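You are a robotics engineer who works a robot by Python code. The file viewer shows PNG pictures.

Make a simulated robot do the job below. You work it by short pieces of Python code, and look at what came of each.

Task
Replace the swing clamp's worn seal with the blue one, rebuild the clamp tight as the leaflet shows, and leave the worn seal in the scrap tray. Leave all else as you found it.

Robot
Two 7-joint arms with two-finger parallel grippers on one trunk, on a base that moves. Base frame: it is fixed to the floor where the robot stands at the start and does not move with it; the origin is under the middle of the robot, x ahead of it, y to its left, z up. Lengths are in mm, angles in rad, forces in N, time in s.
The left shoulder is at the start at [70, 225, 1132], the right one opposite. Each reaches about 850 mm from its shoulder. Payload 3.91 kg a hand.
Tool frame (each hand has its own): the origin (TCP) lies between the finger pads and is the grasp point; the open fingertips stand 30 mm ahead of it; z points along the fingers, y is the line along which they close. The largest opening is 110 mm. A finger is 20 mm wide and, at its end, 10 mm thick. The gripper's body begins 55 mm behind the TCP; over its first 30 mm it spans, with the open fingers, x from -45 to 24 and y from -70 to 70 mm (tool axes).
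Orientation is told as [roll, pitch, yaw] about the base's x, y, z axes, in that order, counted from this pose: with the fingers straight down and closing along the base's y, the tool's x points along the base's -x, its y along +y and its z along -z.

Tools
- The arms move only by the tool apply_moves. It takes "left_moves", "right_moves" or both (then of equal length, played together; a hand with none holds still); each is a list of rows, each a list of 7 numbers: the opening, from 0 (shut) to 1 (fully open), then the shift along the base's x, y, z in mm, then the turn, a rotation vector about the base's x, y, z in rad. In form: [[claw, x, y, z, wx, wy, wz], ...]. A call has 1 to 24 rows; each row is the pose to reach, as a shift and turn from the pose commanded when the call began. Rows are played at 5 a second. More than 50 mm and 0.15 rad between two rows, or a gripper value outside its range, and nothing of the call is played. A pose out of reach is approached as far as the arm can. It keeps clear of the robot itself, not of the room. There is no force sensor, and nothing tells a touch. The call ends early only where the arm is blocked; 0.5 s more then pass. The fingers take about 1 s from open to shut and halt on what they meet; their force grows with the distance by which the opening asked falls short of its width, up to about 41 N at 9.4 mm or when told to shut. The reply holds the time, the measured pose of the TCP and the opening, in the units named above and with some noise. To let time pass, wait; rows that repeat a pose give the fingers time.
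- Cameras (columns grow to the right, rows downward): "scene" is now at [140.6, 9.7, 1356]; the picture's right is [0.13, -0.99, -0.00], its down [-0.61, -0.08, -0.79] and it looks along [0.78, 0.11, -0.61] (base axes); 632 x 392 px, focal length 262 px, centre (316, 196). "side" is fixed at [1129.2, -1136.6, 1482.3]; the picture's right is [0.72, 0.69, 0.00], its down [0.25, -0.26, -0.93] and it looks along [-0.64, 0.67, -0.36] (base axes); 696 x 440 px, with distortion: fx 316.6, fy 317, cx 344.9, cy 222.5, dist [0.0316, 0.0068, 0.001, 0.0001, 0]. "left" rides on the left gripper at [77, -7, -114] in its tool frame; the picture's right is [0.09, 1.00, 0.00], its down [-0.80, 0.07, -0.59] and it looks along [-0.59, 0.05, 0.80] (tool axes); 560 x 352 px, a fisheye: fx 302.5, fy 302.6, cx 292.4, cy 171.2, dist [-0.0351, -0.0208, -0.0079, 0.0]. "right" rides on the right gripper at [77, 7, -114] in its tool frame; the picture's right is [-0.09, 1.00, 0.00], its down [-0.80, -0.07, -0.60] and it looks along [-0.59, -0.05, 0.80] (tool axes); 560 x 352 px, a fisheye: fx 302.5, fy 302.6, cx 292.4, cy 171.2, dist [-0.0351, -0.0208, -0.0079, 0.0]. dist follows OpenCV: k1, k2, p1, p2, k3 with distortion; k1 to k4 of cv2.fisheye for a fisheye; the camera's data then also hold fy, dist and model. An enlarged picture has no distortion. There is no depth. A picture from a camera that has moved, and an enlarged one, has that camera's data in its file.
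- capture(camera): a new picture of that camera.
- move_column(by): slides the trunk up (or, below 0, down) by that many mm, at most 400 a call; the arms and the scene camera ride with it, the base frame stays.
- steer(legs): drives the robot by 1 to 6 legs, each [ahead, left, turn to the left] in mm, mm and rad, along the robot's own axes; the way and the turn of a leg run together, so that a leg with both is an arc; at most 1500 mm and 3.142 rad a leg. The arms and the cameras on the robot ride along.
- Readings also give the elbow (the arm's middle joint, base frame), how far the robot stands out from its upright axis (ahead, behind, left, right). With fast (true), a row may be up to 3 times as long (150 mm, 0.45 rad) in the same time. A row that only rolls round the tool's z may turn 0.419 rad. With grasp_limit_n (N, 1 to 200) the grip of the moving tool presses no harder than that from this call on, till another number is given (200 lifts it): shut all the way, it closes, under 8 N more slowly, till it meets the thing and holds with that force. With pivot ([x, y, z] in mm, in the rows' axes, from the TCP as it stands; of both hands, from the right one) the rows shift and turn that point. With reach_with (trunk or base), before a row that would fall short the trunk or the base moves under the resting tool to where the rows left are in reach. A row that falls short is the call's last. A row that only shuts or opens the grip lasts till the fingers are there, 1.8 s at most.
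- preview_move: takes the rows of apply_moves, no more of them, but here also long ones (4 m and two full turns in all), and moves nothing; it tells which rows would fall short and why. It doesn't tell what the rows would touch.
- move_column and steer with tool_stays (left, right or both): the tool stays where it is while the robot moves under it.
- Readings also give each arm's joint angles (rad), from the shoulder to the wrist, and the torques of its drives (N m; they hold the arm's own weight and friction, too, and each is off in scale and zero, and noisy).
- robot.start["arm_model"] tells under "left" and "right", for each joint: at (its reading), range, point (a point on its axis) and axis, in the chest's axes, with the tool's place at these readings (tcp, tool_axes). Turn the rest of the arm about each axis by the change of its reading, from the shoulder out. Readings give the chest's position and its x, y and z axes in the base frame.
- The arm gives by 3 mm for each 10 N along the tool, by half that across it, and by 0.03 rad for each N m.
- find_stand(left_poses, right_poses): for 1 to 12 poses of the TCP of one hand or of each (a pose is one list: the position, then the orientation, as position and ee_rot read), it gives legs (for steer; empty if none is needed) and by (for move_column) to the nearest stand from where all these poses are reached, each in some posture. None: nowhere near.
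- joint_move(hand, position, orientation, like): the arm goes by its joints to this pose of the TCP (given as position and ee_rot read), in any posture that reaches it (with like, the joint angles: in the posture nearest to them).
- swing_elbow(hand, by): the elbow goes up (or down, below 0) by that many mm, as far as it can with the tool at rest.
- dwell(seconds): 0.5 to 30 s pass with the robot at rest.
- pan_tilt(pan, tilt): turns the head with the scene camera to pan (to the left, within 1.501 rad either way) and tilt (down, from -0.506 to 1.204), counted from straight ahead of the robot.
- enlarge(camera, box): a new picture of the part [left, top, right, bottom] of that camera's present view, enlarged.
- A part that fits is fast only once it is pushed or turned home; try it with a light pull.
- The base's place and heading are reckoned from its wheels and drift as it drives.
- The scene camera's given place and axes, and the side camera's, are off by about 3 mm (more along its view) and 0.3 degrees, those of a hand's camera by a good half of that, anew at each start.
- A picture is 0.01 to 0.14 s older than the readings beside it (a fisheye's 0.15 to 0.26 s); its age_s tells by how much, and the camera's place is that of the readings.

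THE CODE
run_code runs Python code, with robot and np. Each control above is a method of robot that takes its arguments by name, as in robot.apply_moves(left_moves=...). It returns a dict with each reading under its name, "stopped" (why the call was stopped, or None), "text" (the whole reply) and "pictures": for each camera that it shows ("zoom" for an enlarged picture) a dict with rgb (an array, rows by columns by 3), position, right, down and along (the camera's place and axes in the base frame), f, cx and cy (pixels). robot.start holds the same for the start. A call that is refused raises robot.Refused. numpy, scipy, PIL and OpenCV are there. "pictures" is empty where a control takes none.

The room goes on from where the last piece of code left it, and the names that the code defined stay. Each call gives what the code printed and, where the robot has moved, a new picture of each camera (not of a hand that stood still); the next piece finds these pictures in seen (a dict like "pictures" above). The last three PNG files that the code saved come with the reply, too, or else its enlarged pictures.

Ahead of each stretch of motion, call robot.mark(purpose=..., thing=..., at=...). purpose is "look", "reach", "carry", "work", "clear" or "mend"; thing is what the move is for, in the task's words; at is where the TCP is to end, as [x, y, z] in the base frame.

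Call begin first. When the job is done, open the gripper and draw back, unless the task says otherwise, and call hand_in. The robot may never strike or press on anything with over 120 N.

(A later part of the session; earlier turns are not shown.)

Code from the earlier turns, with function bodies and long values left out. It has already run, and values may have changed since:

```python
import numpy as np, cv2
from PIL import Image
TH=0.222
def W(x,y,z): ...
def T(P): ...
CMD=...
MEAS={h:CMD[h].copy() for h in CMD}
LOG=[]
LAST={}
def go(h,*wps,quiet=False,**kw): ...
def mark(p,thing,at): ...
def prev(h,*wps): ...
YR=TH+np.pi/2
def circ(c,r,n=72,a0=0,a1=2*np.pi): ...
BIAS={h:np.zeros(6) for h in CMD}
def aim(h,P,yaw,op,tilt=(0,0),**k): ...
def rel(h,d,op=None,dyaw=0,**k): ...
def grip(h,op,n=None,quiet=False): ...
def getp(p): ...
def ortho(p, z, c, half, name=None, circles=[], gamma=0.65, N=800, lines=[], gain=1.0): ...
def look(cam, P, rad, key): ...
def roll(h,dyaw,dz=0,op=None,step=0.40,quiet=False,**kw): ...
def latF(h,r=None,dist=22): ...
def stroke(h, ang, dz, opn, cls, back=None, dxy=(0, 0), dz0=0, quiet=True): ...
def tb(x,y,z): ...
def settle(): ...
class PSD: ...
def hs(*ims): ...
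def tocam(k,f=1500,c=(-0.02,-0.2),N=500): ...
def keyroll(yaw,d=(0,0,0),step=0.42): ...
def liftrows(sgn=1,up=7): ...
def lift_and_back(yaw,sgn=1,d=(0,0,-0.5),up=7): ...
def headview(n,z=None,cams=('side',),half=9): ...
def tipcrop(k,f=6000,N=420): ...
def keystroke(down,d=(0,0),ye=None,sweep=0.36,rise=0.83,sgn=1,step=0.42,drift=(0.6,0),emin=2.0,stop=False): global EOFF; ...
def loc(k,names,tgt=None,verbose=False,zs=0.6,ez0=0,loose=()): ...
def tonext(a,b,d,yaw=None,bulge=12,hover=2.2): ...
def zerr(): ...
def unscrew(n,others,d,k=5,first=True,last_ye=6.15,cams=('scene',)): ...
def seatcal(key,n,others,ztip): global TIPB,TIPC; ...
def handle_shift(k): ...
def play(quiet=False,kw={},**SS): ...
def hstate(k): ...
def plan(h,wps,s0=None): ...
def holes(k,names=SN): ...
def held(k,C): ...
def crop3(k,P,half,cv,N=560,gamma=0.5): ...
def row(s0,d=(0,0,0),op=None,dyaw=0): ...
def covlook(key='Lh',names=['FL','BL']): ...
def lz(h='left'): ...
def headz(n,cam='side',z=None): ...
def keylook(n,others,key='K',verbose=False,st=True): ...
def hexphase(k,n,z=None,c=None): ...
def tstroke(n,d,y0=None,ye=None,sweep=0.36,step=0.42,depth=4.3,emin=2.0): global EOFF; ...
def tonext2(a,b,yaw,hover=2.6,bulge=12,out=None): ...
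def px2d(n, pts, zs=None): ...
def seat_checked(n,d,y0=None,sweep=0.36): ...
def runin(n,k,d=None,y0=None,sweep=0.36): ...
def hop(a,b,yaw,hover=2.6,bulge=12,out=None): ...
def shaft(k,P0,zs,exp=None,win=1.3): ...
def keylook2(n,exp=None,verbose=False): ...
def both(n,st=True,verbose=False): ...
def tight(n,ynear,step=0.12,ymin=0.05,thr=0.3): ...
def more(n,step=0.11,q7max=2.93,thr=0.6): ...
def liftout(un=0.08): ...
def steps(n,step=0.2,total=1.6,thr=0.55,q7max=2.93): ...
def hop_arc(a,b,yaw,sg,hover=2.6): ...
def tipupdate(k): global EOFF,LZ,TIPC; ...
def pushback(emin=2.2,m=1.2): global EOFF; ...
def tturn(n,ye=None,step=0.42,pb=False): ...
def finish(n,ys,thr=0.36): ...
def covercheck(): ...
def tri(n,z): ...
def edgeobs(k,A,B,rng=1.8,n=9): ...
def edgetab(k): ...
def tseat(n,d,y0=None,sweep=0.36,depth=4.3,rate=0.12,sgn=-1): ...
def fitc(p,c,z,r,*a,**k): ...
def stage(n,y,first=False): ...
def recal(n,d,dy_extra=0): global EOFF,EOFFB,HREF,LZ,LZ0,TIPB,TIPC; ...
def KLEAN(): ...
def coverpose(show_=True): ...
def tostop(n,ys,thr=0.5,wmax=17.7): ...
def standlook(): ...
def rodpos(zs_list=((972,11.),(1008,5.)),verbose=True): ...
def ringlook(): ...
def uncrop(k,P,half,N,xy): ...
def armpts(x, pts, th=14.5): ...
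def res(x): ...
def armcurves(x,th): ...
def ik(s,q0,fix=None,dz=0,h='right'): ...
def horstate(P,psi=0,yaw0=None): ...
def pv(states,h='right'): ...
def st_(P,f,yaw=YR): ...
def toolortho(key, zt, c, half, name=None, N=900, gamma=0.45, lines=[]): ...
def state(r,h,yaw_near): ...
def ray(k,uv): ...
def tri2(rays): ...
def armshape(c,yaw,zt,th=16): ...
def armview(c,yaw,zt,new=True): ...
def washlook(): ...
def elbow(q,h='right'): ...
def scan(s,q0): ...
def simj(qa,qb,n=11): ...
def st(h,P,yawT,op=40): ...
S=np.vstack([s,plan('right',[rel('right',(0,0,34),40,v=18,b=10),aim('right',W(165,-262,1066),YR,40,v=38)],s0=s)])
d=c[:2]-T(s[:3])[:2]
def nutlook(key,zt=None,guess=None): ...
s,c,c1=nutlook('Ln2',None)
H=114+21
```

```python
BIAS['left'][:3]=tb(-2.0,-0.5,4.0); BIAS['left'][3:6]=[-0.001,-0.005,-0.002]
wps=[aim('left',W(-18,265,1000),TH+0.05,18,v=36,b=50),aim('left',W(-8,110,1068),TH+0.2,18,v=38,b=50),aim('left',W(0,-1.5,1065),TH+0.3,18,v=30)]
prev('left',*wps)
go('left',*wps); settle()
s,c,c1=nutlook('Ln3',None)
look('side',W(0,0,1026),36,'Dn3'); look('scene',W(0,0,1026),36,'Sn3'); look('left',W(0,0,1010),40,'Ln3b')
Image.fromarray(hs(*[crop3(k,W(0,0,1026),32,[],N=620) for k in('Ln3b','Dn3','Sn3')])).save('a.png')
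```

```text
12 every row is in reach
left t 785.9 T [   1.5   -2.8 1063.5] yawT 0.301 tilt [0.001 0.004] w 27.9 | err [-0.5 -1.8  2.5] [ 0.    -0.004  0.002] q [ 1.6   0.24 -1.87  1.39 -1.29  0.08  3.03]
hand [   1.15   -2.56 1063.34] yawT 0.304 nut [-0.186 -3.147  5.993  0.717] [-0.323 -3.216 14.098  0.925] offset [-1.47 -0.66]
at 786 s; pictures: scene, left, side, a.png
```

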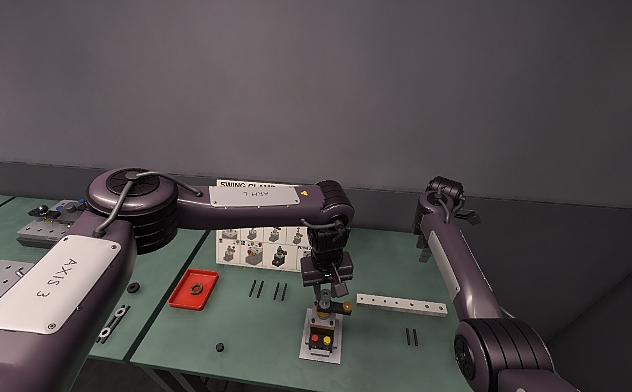

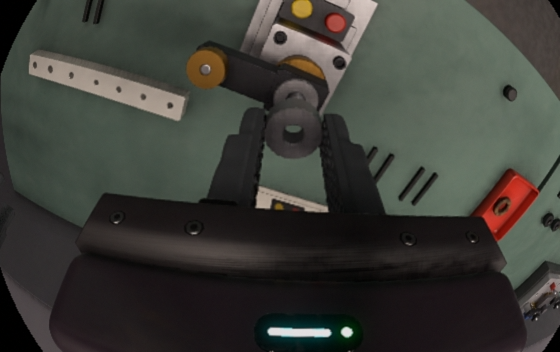

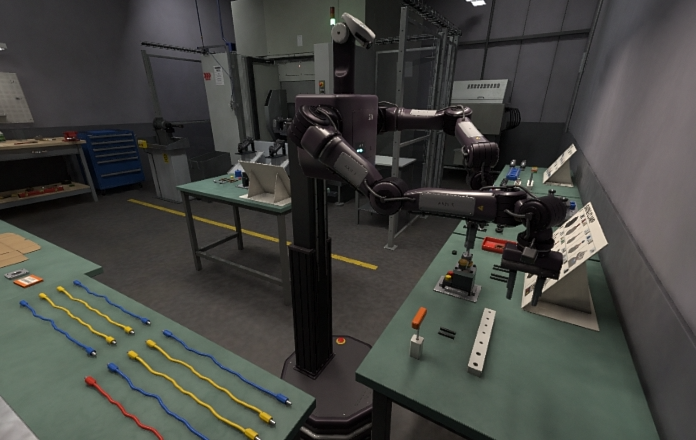

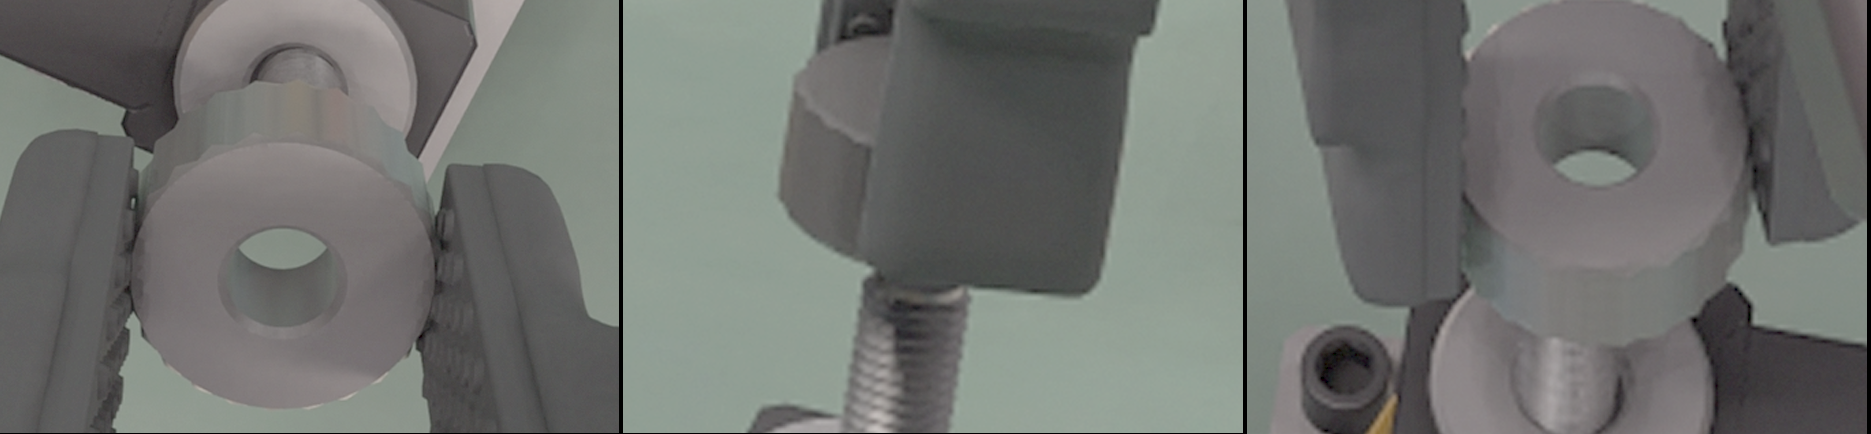

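```python
s=hstate('Ln3b'); print(T(s[:3]))
zt=s[2]-23.2
cL=fitc('Ln3b',T(s[:3])[:2],zt,14.35,dr=1.5); cL0=fitc('Ln3b',cL[:2],zt,6.15,dr=0.4); print('hand nut',zt,cL,cL0)
wL=fitc('Ln3b',(0,-1),997.7,13.2,dr=1.5,arcs=[(100,290)]); wL0=fitc('Ln3b',wL[:2],997.7,6.12,dr=0.6,arcs=[(130,260)]); print('hand washer',wL,wL0)
cS=fitc('Sn3',cL[:2],zt,6.15,dr=1.2); print('scene nut',cS)
wS=fitc('Sw5',(0,-1),997.7,13.2,dr=1.0); rS=fitc('Sw5',(0,-1.5),1020.7,4.0,dr=0.7);print('scene washer',wS,'rod',rS)
cv=[circ(W(cL[0],cL[1],zt),14.4,49),circ(W(cL[0],cL[1],zt),6.15,25),circ(W(cL[0],cL[1],zt-12.3),14.8,49),circ(W(-0.2,-1.5,1019.7),5,25),circ(W(0,-1.2,997.7),13.2,49),circ(W(0,-1.2,997.7),6.12,25)]
Image.fromarray(hs(*[crop3(k,W(0,0,1022),34,cv,N=900) for k in('Dn3','Sn3')])).save('a.png')
Image.fromarray(hs(crop3('Ln3b',W(0,0,1015),30,cv,N=900),crop3('Sw5',W(0,0,1010),30,cv[3:],N=900))).save('b.png')
```

```text
[   1.15   -2.56 1063.34]
hand nut 1040.1396693231393 [ 0.837 -2.747 14.337  0.925] [ 1.025 -2.602  6.026  0.817]
hand washer [-0.945 -1.187 13.717  0.719] [-1.44  -1.545  5.44   0.909]
scene nut [ 1.107 -3.565  5.998  0.883]
scene washer [-0.647 -1.358 13.711  0.8  ] rod [-0.823 -1.8    3.99   0.983]
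at 786 s; pictures: a.png, b.png
```

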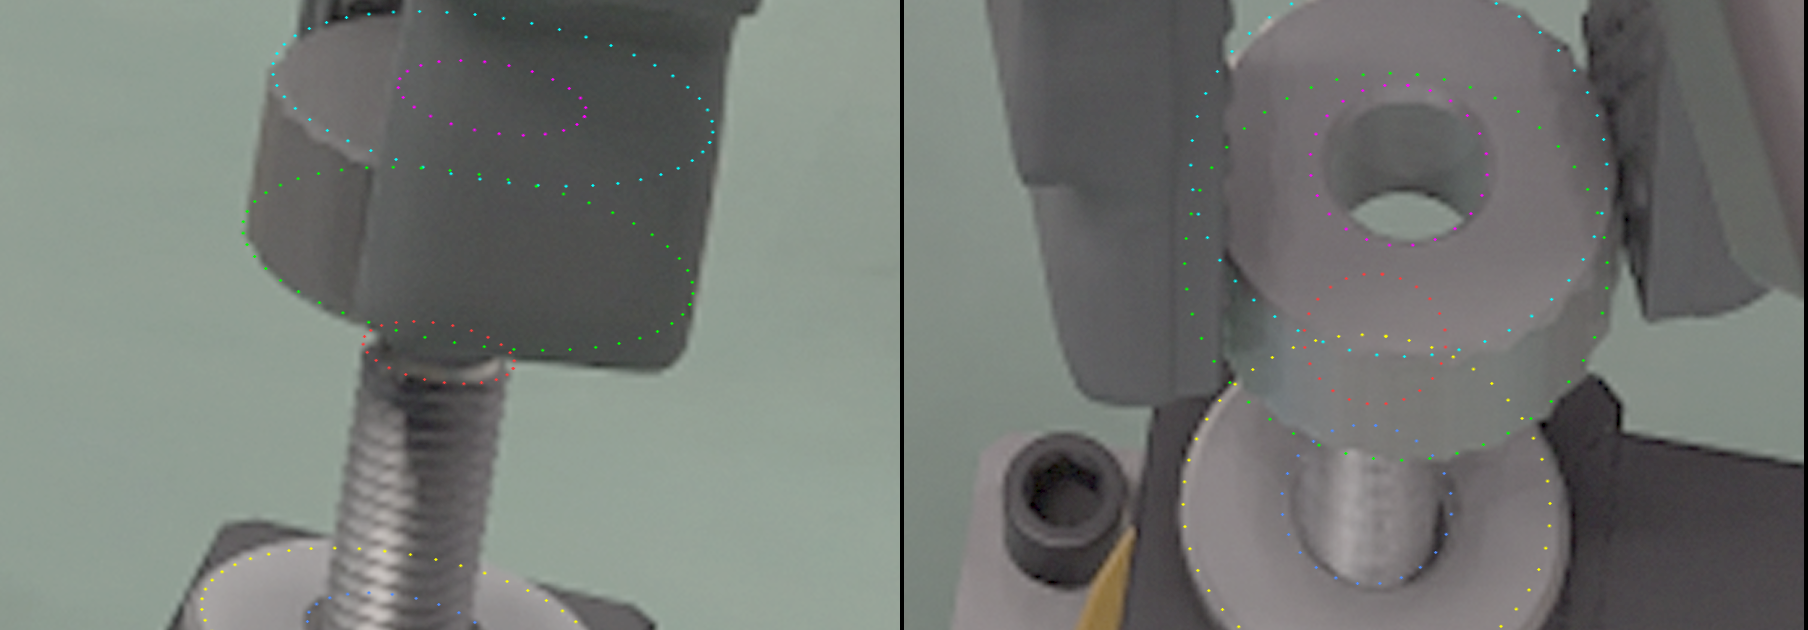

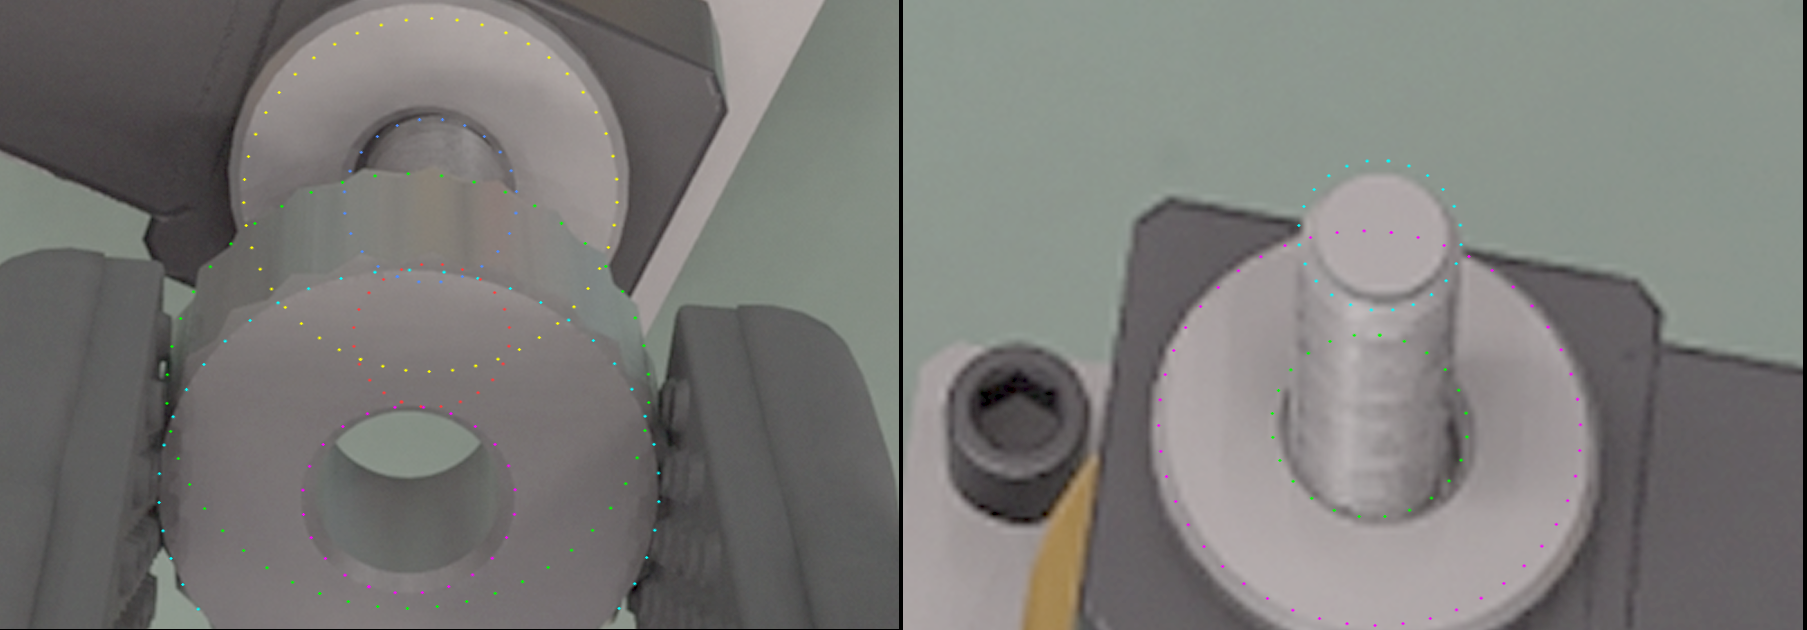

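```python
z0=CMD['left'][2]
go('left',rel('left',(-1.7,1.4,-4.5),18,v=5,b=1),rel('left',(-1.7,1.4,-15),18,v=4)); settle()
print(latF('left'),LAST['r']['left_joint torques'])
s=hstate('Ln3b'); look('left',W(0,0,1020),30,'Ln4'); s=hstate('Ln4'); zt=s[2]-23.2
cL=fitc('Ln4',T(s[:3])[:2],zt,14.35,dr=1.5); print(T(s[:3]),zt,cL)
look('side',W(0,0,1020),36,'Dn4'); look('scene',W(0,0,1020),36,'Sn4')
cv=[circ(W(cL[0],cL[1],zt),14.4,49),circ(W(cL[0],cL[1],zt-12.3),14.8,49)]
Image.fromarray(hs(*[crop3(k,W(0,0,1018),30,cv,N=620) for k in('Ln4','Dn4','Sn4')])).save('a.png')
```

```text
left t 787.5 T [  -0.14   -0.99 1049.4 ] yawT 0.301 tilt [0.001 0.004] w 27.9 | err [-0.44 -1.39  3.4 ] [ 0.    -0.004  0.002] q [ 1.57  0.25 -1.88  1.38 -1.26  0.05  3.02]
[0.2 0.6] [29.69, -0.79, 7.38, -0.76, -0.14, -0.09, 0.05]
[   0.42    1.26 1049.56] 1026.3564820062002 [ 0.103  1.112 14.343  0.883]
at 788 s; pictures: scene, left, side, a.png
```

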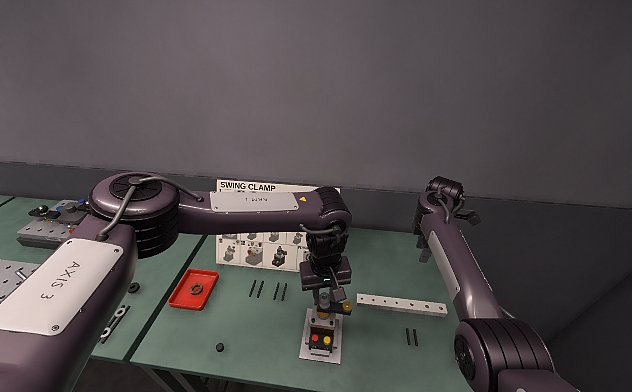

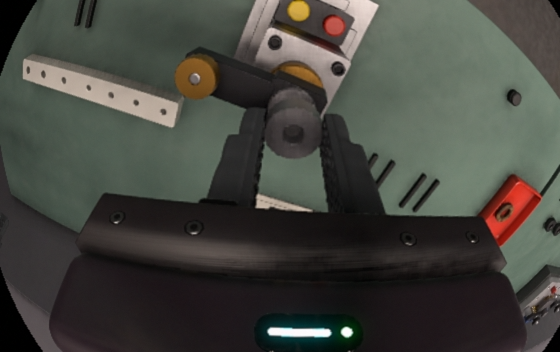

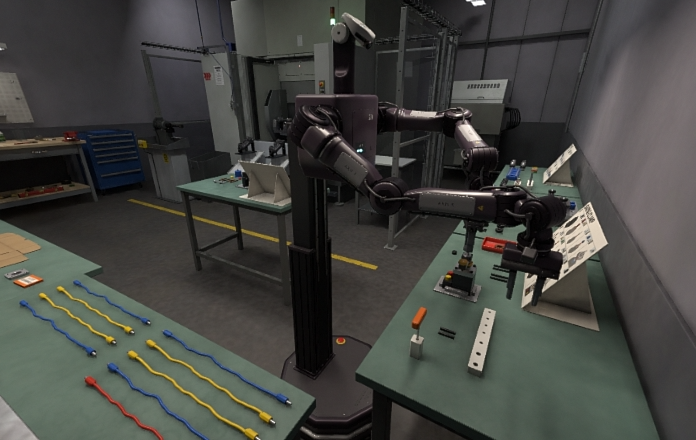

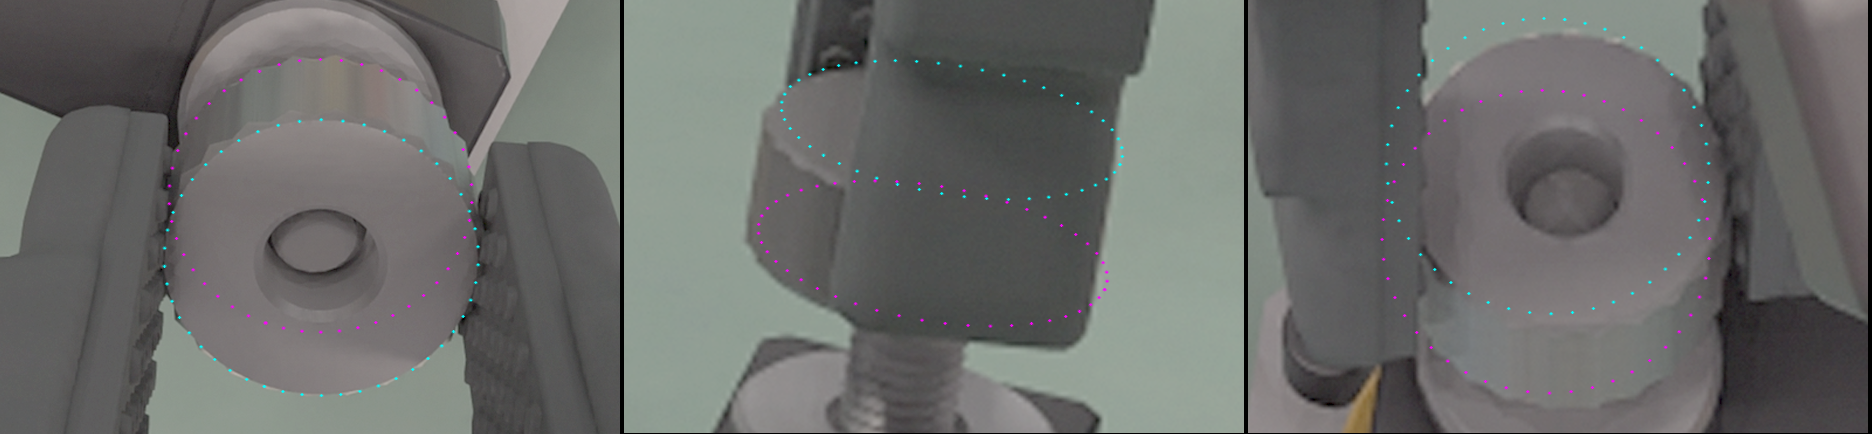

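```python
go('left',rel('left',(0,0.2,-11),18,v=4)); settle()
print(latF('left'),LAST['r']['left_joint torques'],T(MEAS['left'][:3]))
def nutview(tag,zt=None):
    s=MEAS['left']; look('left',W(0,0,1012),34,'Ln'+tag); look('side',W(0,-6,1005),44,'Dn'+tag); look('scene',W(0,-6,1005),44,'Sn'+tag)
    cv=[circ(W(-0.6,-1.3,z),14.4,49) for z in(1016.2,1010.3)]
    Image.fromarray(hs(*[crop3(k+tag,W(0,0,1010),30,cv if k!='Ln' else [],N=620) for k in('Ln','Dn','Sn')])).save('a.png')
nutview('5')
s=hstate('Ln5'); zt=s[2]-23.2; cL=fitc('Ln5',T(s[:3])[:2],zt,14.35,dr=1.5); rL=fitc('Ln5',cL[:2],zt+4.5,4,dr=1.2); print(T(s[:3]),zt,cL,rL)
```

```text
left t 789.0 T [  -0.44    0.82 1040.4 ] yawT 0.301 tilt [0.002 0.005] w 27.9 | err [-0.74  0.22  5.4 ] [ 0.    -0.003  0.003] q [ 1.55  0.24 -1.89  1.36 -1.25  0.04  3.01]
[ 2.1 -0.6] [27.57, -1.53, 6.82, -1.26, 0.4, -0.36, 0.1] [  -0.34    0.8  1040.3 ]
[  -1.33   -0.41 1038.24] 1015.0365355778385 [-1.814 -0.595 14.346  0.85 ] [-2.036 -0.929  4.335  0.633]
at 790 s; pictures: scene, left, side, a.png
```

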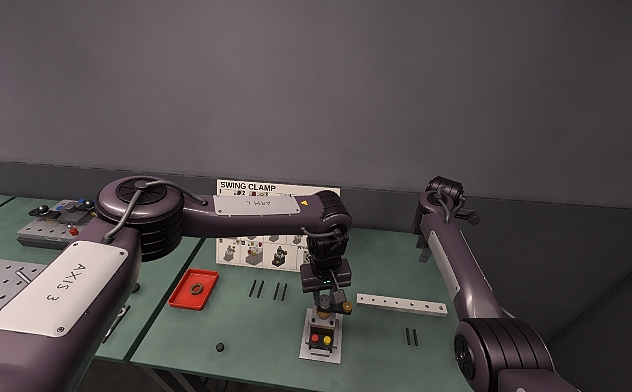

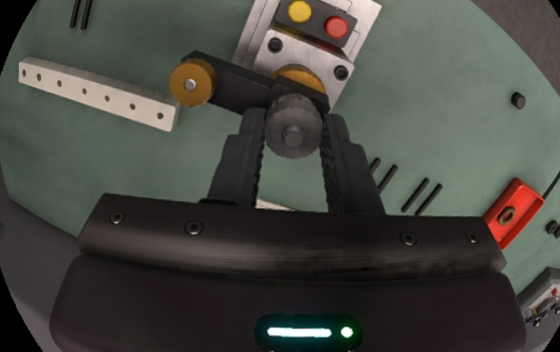

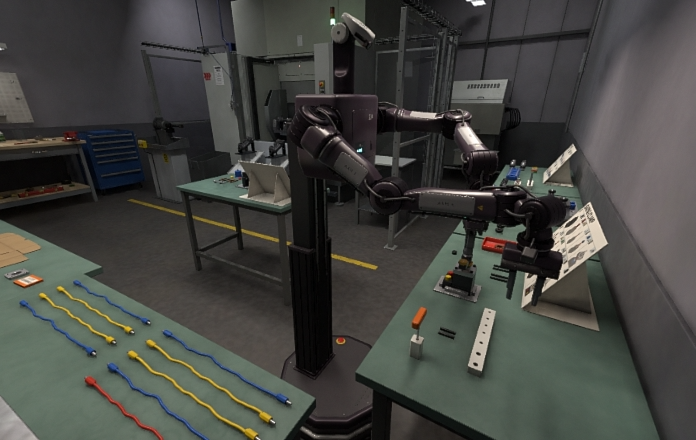

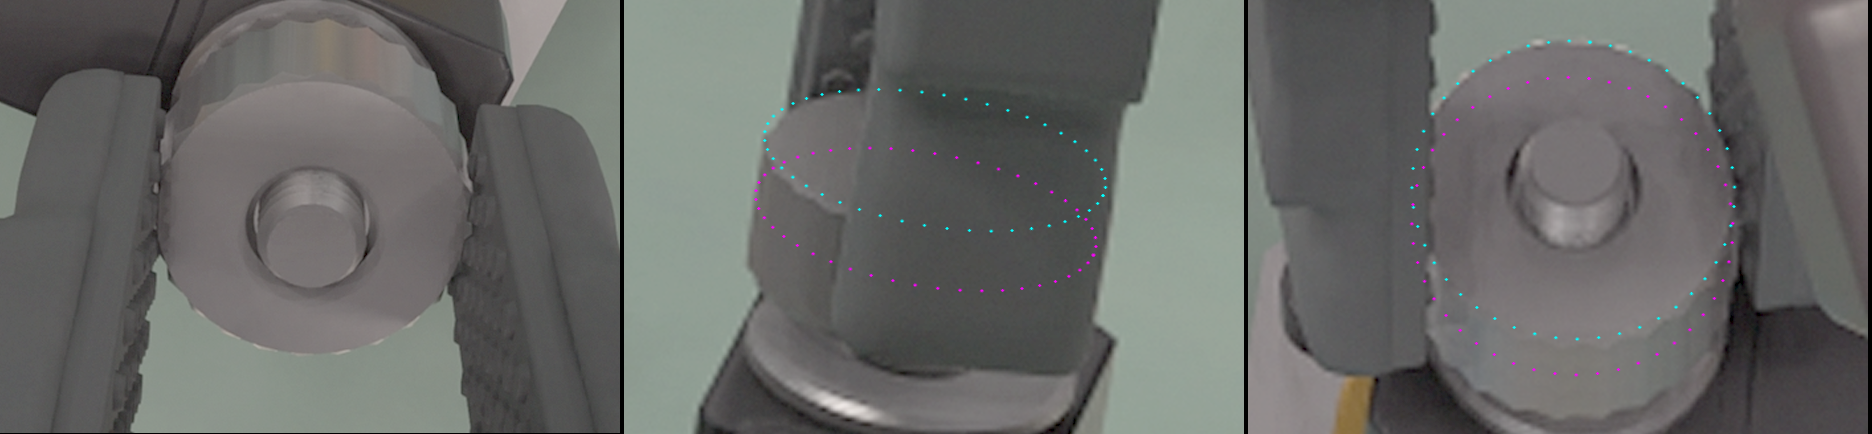

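```python
mark('work','knurled nut',W(-0.5,-1,1033))
NT=0
r=roll('left',-5.8,-1.4); NT+=5.8
settle(); print(latF('left'),LAST['r']['left_joint torques'],T(MEAS['left'][:3]))
nutview('6')
def nutdepth(key):
    # height of the rod tip over the nut's top, from the parallax in the hand picture
    s=hstate(key); zt=s[2]-23.2; c=fitc(key,T(s[:3])[:2],zt,14.35,dr=2.0); q=getp(key); cam=T(q['position']); v=c[:2]-cam[:2]; D=np.linalg.norm(v); v/=D
    best=None
    for dd in np.arange(2,8,0.75):
        r_=fitc(key,c[:2]+v*dd,zt,4.2,dr=0.6)
        if best is None or r_[3]>best[3]: best=r_
    e=(best[:2]-c[:2])@v; H=cam[2]-zt; print('nut',c,'rod',best,'tip over nut %.2f'%(H*e/(D+e)),'offset in hand',(c[:2]-T(s[:3])[:2]).round(2)); return c,best
nutdepth('Ln5'); nutdepth('Ln6')
```

```text
left t 792.9 T [  -0.95    0.84 1037.6 ] yawT -5.498 tilt [ 0.006 -0.005] w 27.9 | err [-1.25  0.24  4.  ] [ 0.001  0.001 -0.007] q [ 1.79  0.12 -2.27  1.45 -0.93  0.28 -2.57]
[-0.8  0.2] [26.55, -0.83, 5.8, -2.23, -0.1, 0.16, 0.16] [  -0.95    0.84 1037.6 ]
nut [-1.815 -0.587 14.343  0.85 ] rod [0.273 0.56  4.428 0.692] tip over nut 4.08 offset in hand [-0.49 -0.18]
nut [-3.012  0.402 14.474  0.683] rod [-0.969  3.215  4.366  0.725] tip over nut 5.73 offset in hand [-0.02 -0.02]
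at 793 s; pictures: scene, left, side, a.png
```

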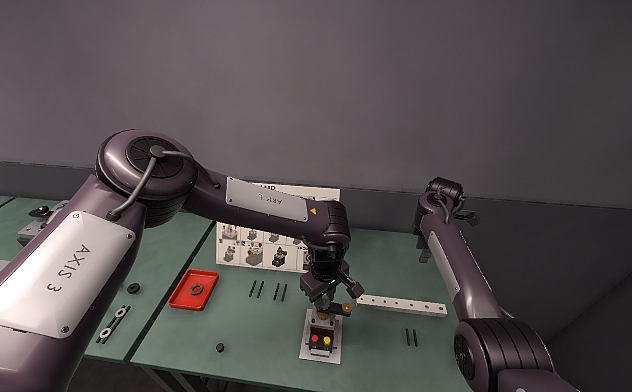

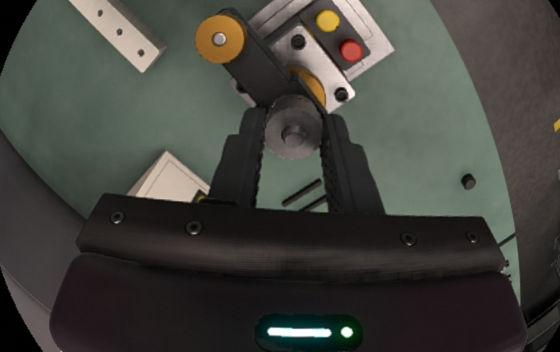

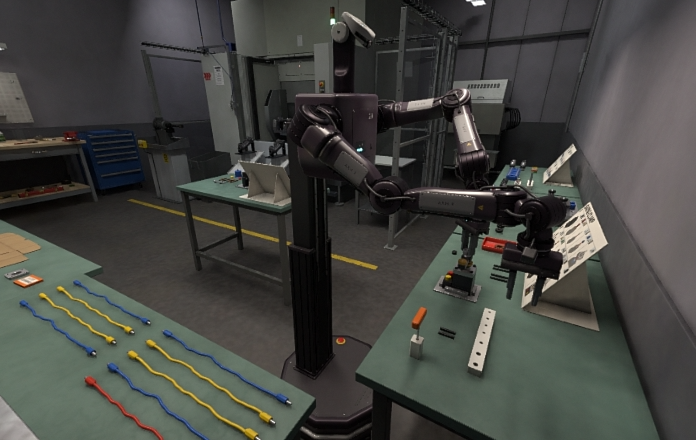

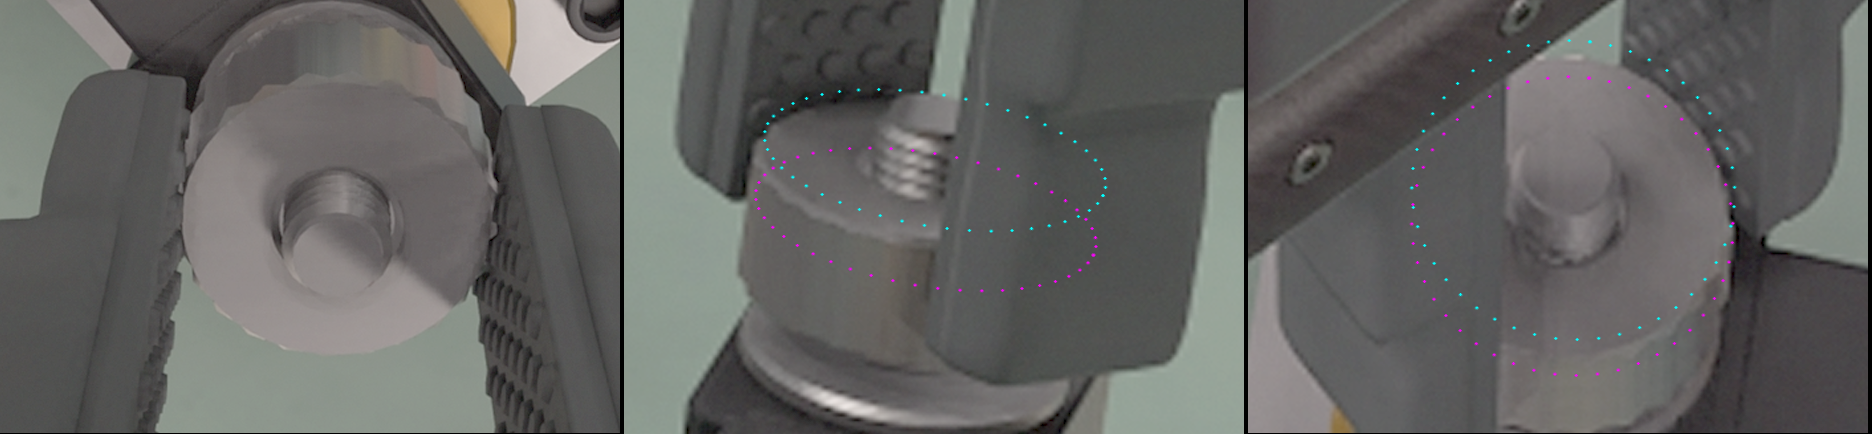

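```python
r=stroke('left',-5.8,-1.4,40,18,dxy=(0.6,-0.4),dz0=-0.3); NT+=5.8
if abs(r['left_joint torques'][6]-0.14)<0.2:
    r=stroke('left',-5.8,-1.4,40,18); NT+=5.8
settle(); nutview('7'); nutdepth('Ln7'); print(NT/2/np.pi)
```

```text
t 801.7 grip [  -0.87    0.72 1035.9 ] 27.9 [0.5 0.7] end [  -0.69    0.16 1035.3 ] yawT -5.50 w 27.9 err [3.4   0.003] [ 2.2 -2. ] tq [28.75, -0.65, 6.62, -3.8, 0.66, -0.37, 0.04] q7 -2.55
t 809.8 grip [   1.51    0.38 1034.  ] 28.6 [0.5 0.1] end [  -0.64   -0.05 1034.1 ] yawT -5.50 w 28.1 err [3.6   0.001] [-1.7 -2.3] tq [26.69, -1.26, 5.46, -2.16, 0.53, 0.45, 0.03] q7 -2.541
nut [-0.056 -0.134 14.663  0.7  ] rod [2.874 3.927 4.634 0.642] tip over nut 8.00 offset in hand [0.17 0.5 ]
2.7692960097989787
at 810 s; pictures: scene, left, side, a.png
```

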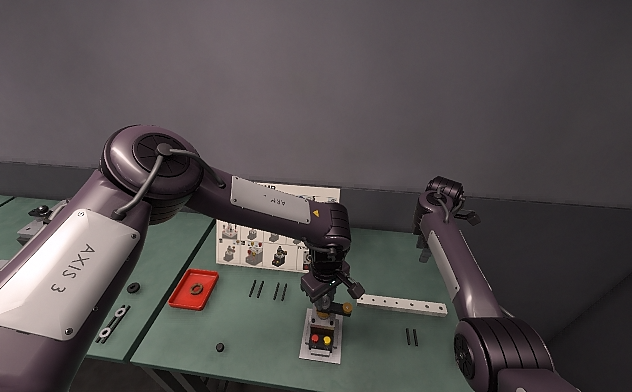

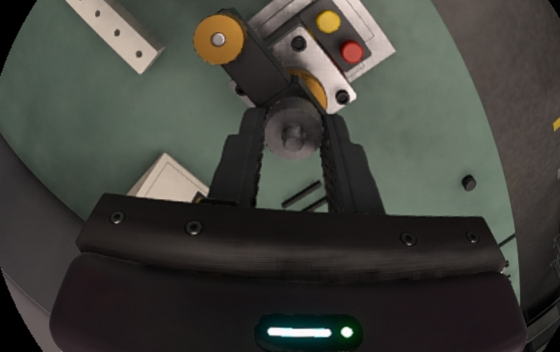

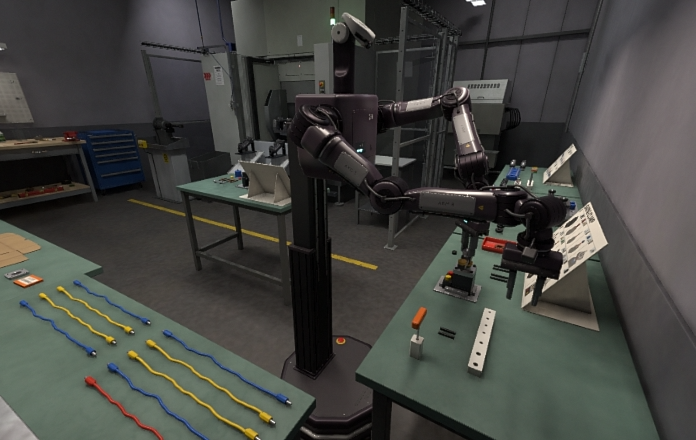

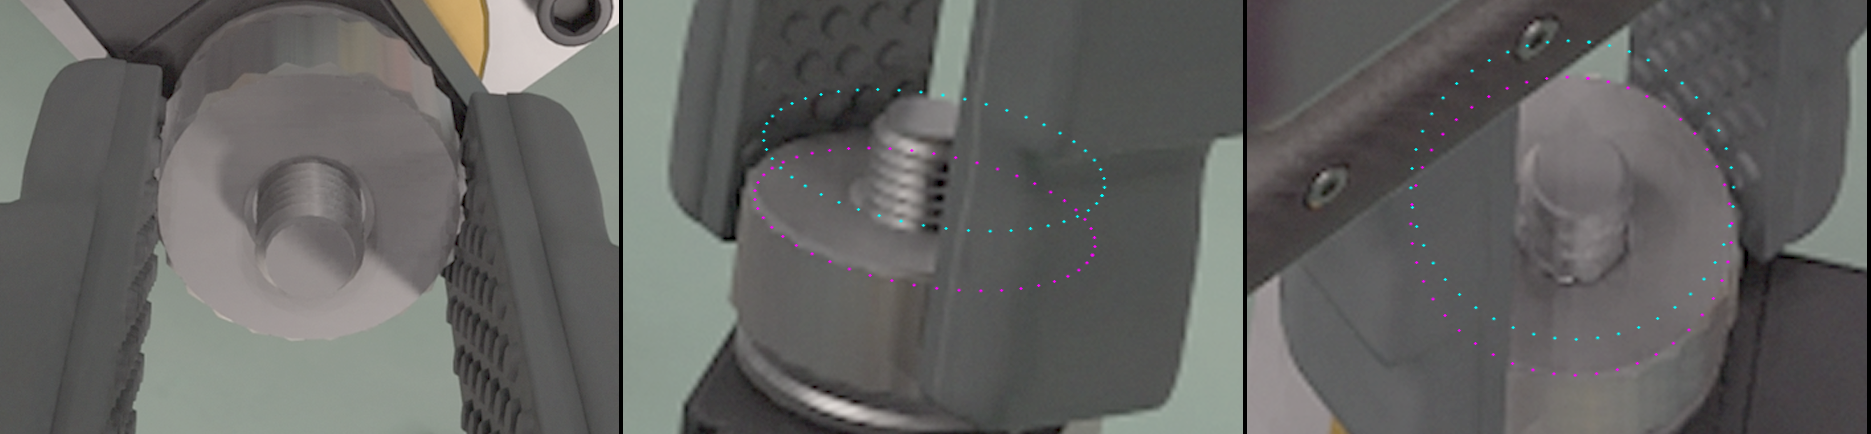

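```python
r=stroke('left',-5.8,-1.4,40,18,dz0=-0.3); NT+=5.8
settle(); nutview('8'); nutdepth('Ln8'); print(NT/2/np.pi,LAST['r']['left_joint torques'])
Image.fromarray(hs(*[crop3(k,W(0,-10,1000),42,[],N=620) for k in('Dnut0','Dn8','Sn8')])).save('b.png')
```

```text
t 818.5 grip [   0.5    -0.01 1033.7 ] 28.3 [0.7 0.3] end [  -0.17    0.66 1031.9 ] yawT -5.50 w 28.0 err [ 3.1 -0. ] [-0.6 -2.1] tq [26.16, -1.38, 6.27, -1.45, 0.54, 0.23, 0.05] q7 -2.58
nut [-1.861  0.232 15.064  0.575] rod [1.988 5.342 4.57  0.825] tip over nut 10.20 offset in hand [-0.4  -0.25]
3.6923946797319718 [26.09, -0.93, 6.45, -1.73, 0.53, 0.38, 0.15]
at 819 s; pictures: scene, side, a.png, b.png
```

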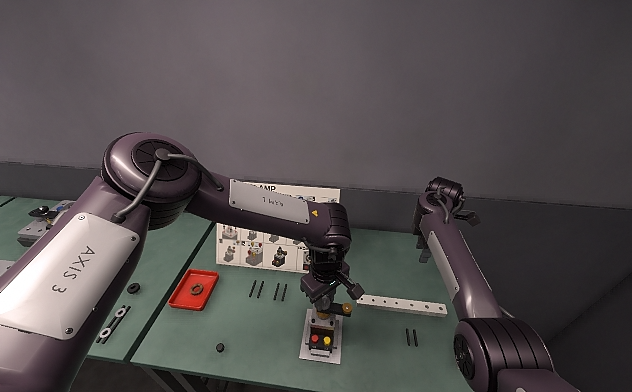

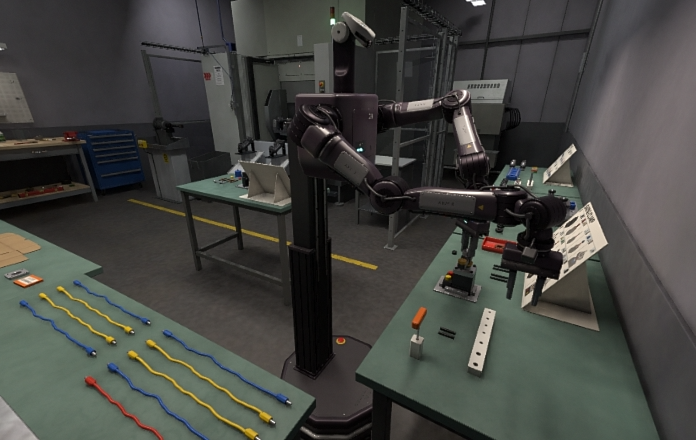

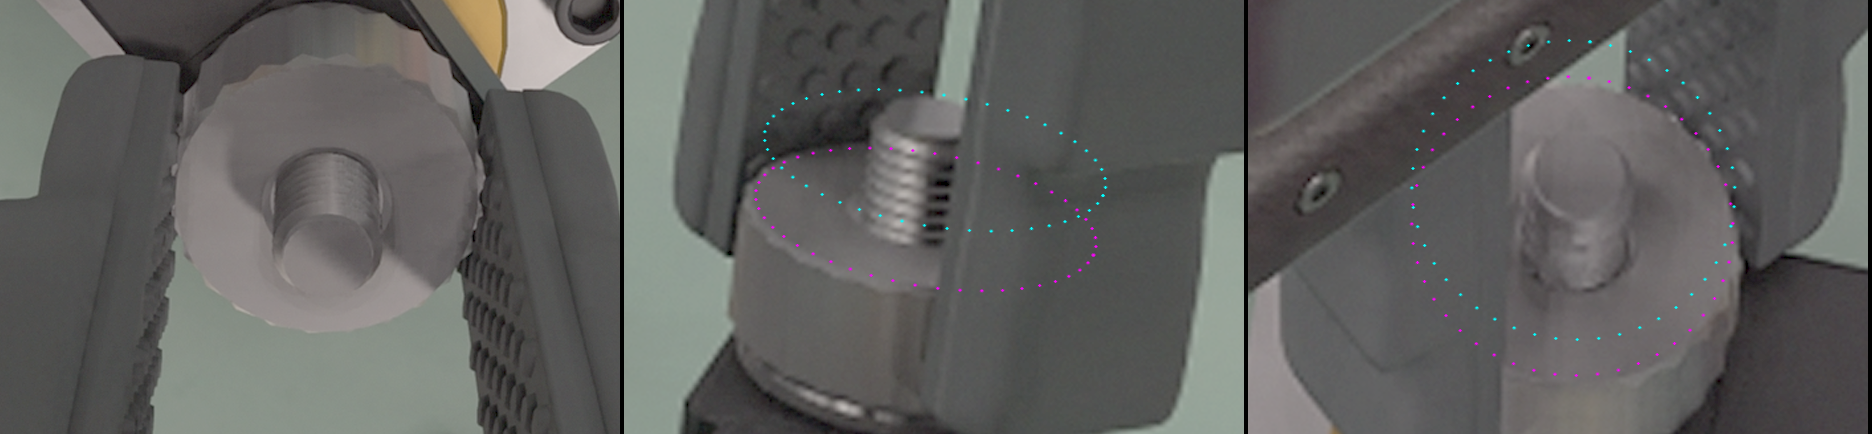

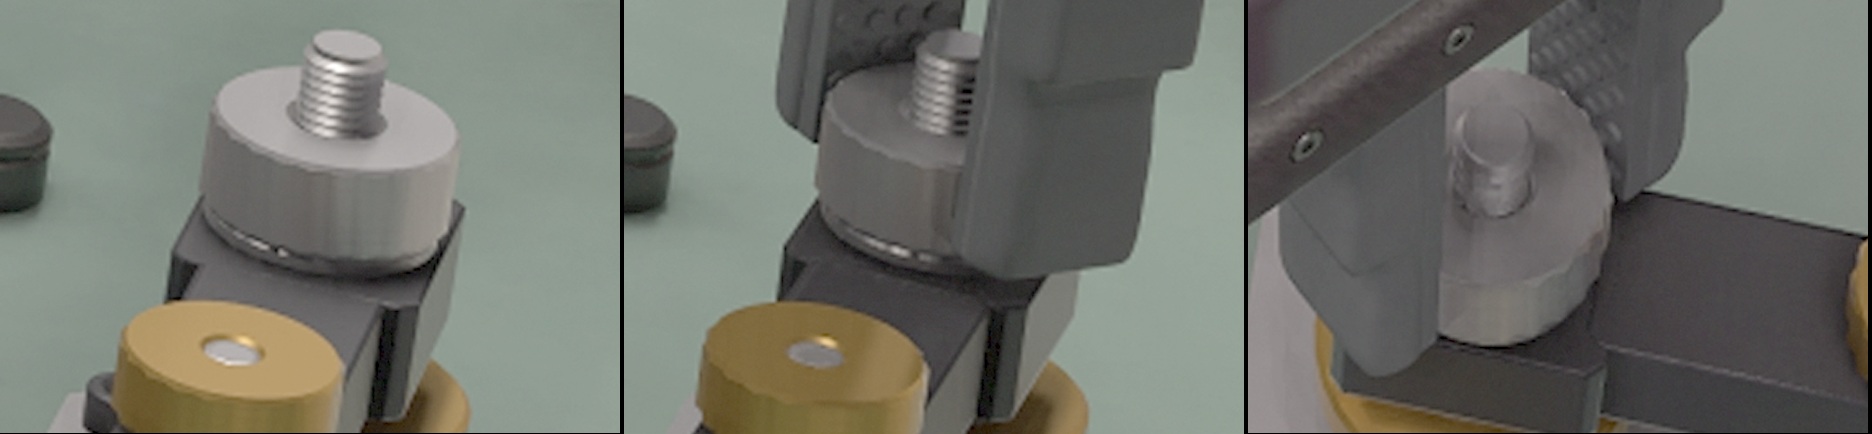

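```python
for l in LOG[:60]:
    t=T(l[1]['left'][:3])
    if np.hypot(t[0],t[1])<10 and 1020<t[2]<1042: print(l[2]['t'],t,'yawT %.2f'%(l[0]['left'][3]-TH),'err %.3f'%(l[1]['left'][3]-l[0]['left'][3]),l[1]['left'][6],l[2]['left_joint torques'][6])
r=stroke('left',-1.2,-0.3,40,18,back=5.2,dxy=(0.4,0)); NT+=1.2
def tq7(h='left'): return LAST['r'][h+'_joint torques'][6]
for i in range(8):
    if abs(tq7()-0.1)>0.25: break
    roll('left',-0.4,-0.1,quiet=True); NT+=0.4
    print('turns %.2f'%(NT/2/np.pi),'yawT %.2f'%(CMD['left'][3]-TH),'err %.3f'%(MEAS['left'][3]-CMD['left'][3]),MEAS['left'][6],LAST['r']['left_joint torques'])
settle(); nutview('9'); print(tq7())
```

```text
24.1 [   1.02   -0.43 1030.7 ] yawT -1.57 err -0.003 40.5 0.2
25.2 [  -0.56    0.75 1031.1 ] yawT -1.57 err -0.003 28.9 0.09
26.3 [  -0.44    0.82 1031.1 ] yawT -1.21 err 0.002 28.9 0.25
27.3 [  -0.29    0.58 1031.3 ] yawT -0.01 err -0.000 28.9 0.23
32.1 [   0.87    1.14 1029.8 ] yawT -5.71 err -0.004 28.8 0.18
35.6 [   0.75    1.06 1030.  ] yawT -0.01 err 0.001 28.8 0.12
40.3 [   0.64    0.58 1030.5 ] yawT -5.76 err -0.003 28.8 0.14
43.8 [   2.55    0.86 1033.9 ] yawT -0.01 err 0.004 28.7 0.17
48.5 [  -0.59   -0.27 1032.9 ] yawT -5.76 err 0.001 28.7 0.14
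51.9 [   2.25    1.34 1033.9 ] yawT -0.01 err -0.000 28.4 0.08
56.7 [   0.97    0.7  1035.6 ] yawT -5.76 err -0.002 28.5 0.12
60.1 [   0.52    0.5  1037.4 ] yawT -0.01 err -0.002 28.0 0.11
64.9 [   2.13   -0.07 1036.  ] yawT -5.76 err -0.002 28.0 0.16
68.4 [   1.07   -0.65 1037.6 ] yawT -0.01 err 0.003 28.0 0.11
73.1 [   0.85   -0.7  1037.4 ] yawT -5.76 err -0.000 28.0 0.15
76.6 [   1.38    0.71 1039.2 ] yawT -0.01 err 0.005 28.0 0.07
81.1 [   2.19    0.63 1037.9 ] yawT -5.76 err 0.001 28.0 0.18
84.6 [   1.71    0.33 1041.1 ] yawT -0.01 err 0.002 28.0 0.04
89.1 [   0.24   -0.26 1041.3 ] yawT -5.76 err 0.006 28.0 0.15
92.6 [   0.71   -0.88 1041.7 ] yawT -0.01 err -0.000 28.0 0.08
t 824.5 grip [  -0.16    0.25 1032.2 ] 28.0 [1.2 1.2] end [  -0.27   -0.24 1031.8 ] yawT -1.50 w 28.0 err [ 3.3   -0.005] [1.6 0.1] tq [28.52, -0.95, 6.13, -1.95, 0.12, -0.33, 0.07] q7 1.304
turns 3.95 yawT -1.90 err 0.001 28.0 [30.33, -0.88, 6.88, -2.38, 0.29, -0.5, 0.17]
turns 4.01 yawT -2.30 err 0.003 28.0 [29.24, -0.11, 6.22, -3.98, 0.12, -0.7, -0.07]
turns 4.07 yawT -2.70 err 0.005 28.0 [30.38, 0.32, 6.8, -2.72, -0.01, -0.64, -0.02]
turns 4.14 yawT -3.10 err 0.005 28.0 [30.16, 0.2, 6.45, -4.37, 0.49, -0.82, -0.11]
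turns 4.20 yawT -3.50 err 0.008 28.0 [31.65, 0.45, 6.83, -3.74, 0.95, -0.96, -0.22]
-0.16
at 828 s; pictures: scene, left, side, a.png
```

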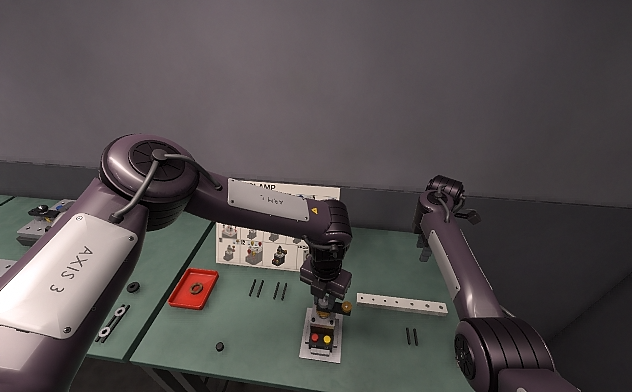

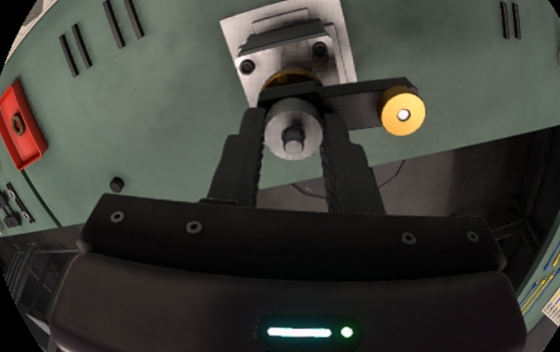

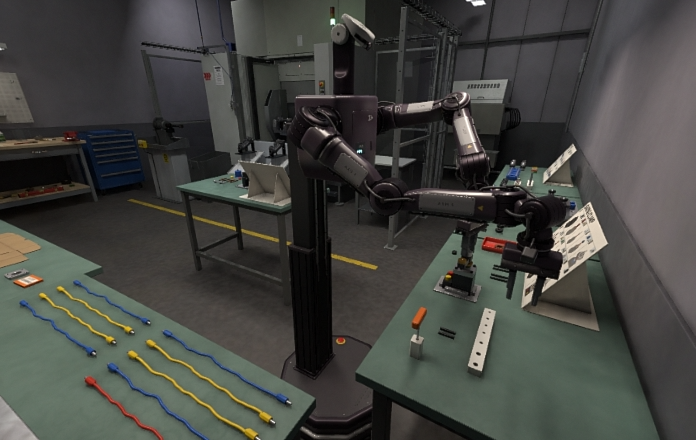

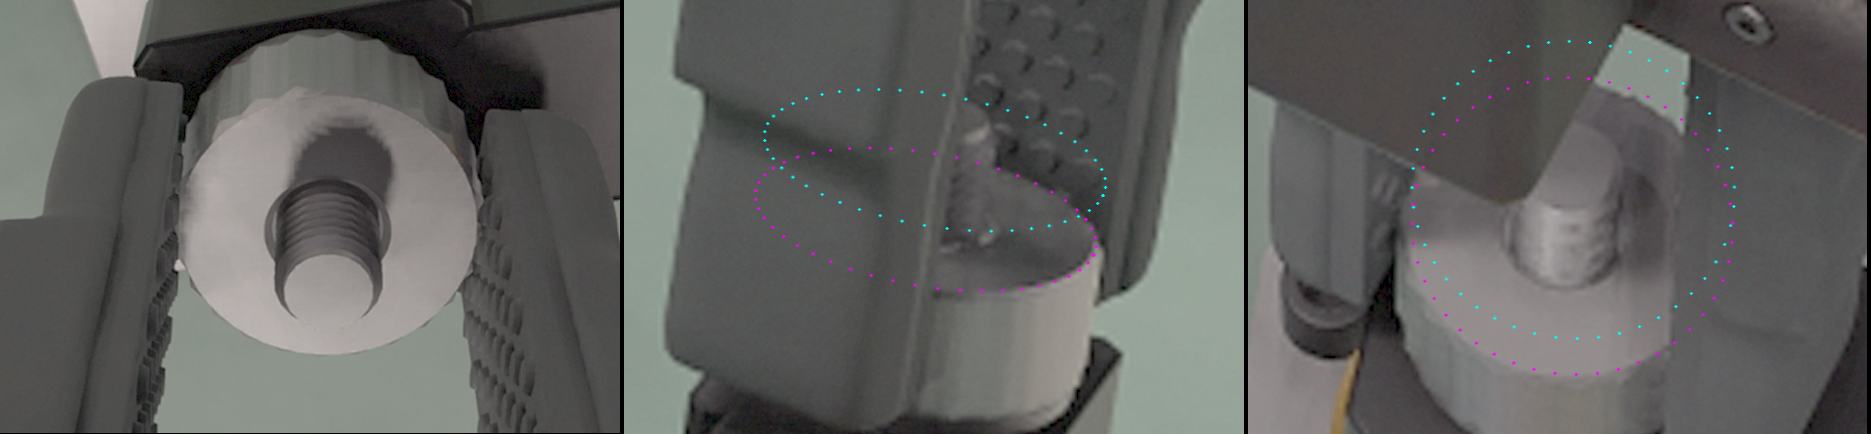

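```python
def knob(key='Sk',cam='scene'):
    look(cam,W(-3,-59,1004),24,key); best=None
    for g in[(-3,-60),(-6,-60),(0,-60),(-9,-59)]:
        c=fitc(key,g,1003.5,3.6,dr=1.5)
        if best is None or c[3]>best[3]: best=c
    return best
print('knob',knob(),latF('left'))
for i in range(5):
    roll('left',-0.3,-0.07,quiet=True); NT+=0.3
    e=MEAS['left'][3]-CMD['left'][3]
    print('turns %.2f'%(NT/2/np.pi),'yawT %.2f'%(CMD['left'][3]-TH),'err %.3f'%e,MEAS['left'][6],LAST['r']['left_joint torques'])
    if tq7()<-0.42 or e>0.017: break
settle(); nutview('10'); print(tq7(),'knob',knob())
ortho('Sk',1003.5,(-3,-59),22,'b.png',N=500)
```

```text
knob [ -5.614 -58.653   3.229   1.   ] [ 4.5 -1.3]
turns 4.25 yawT -3.80 err 0.012 28.9 [28.07, -1.16, 5.42, -1.92, 0.26, -0.23, -0.5]
-0.29 knob [ -6.438 -58.516   3.228   1.   ]
at 829 s; pictures: scene, left, side, a.png, b.png
```

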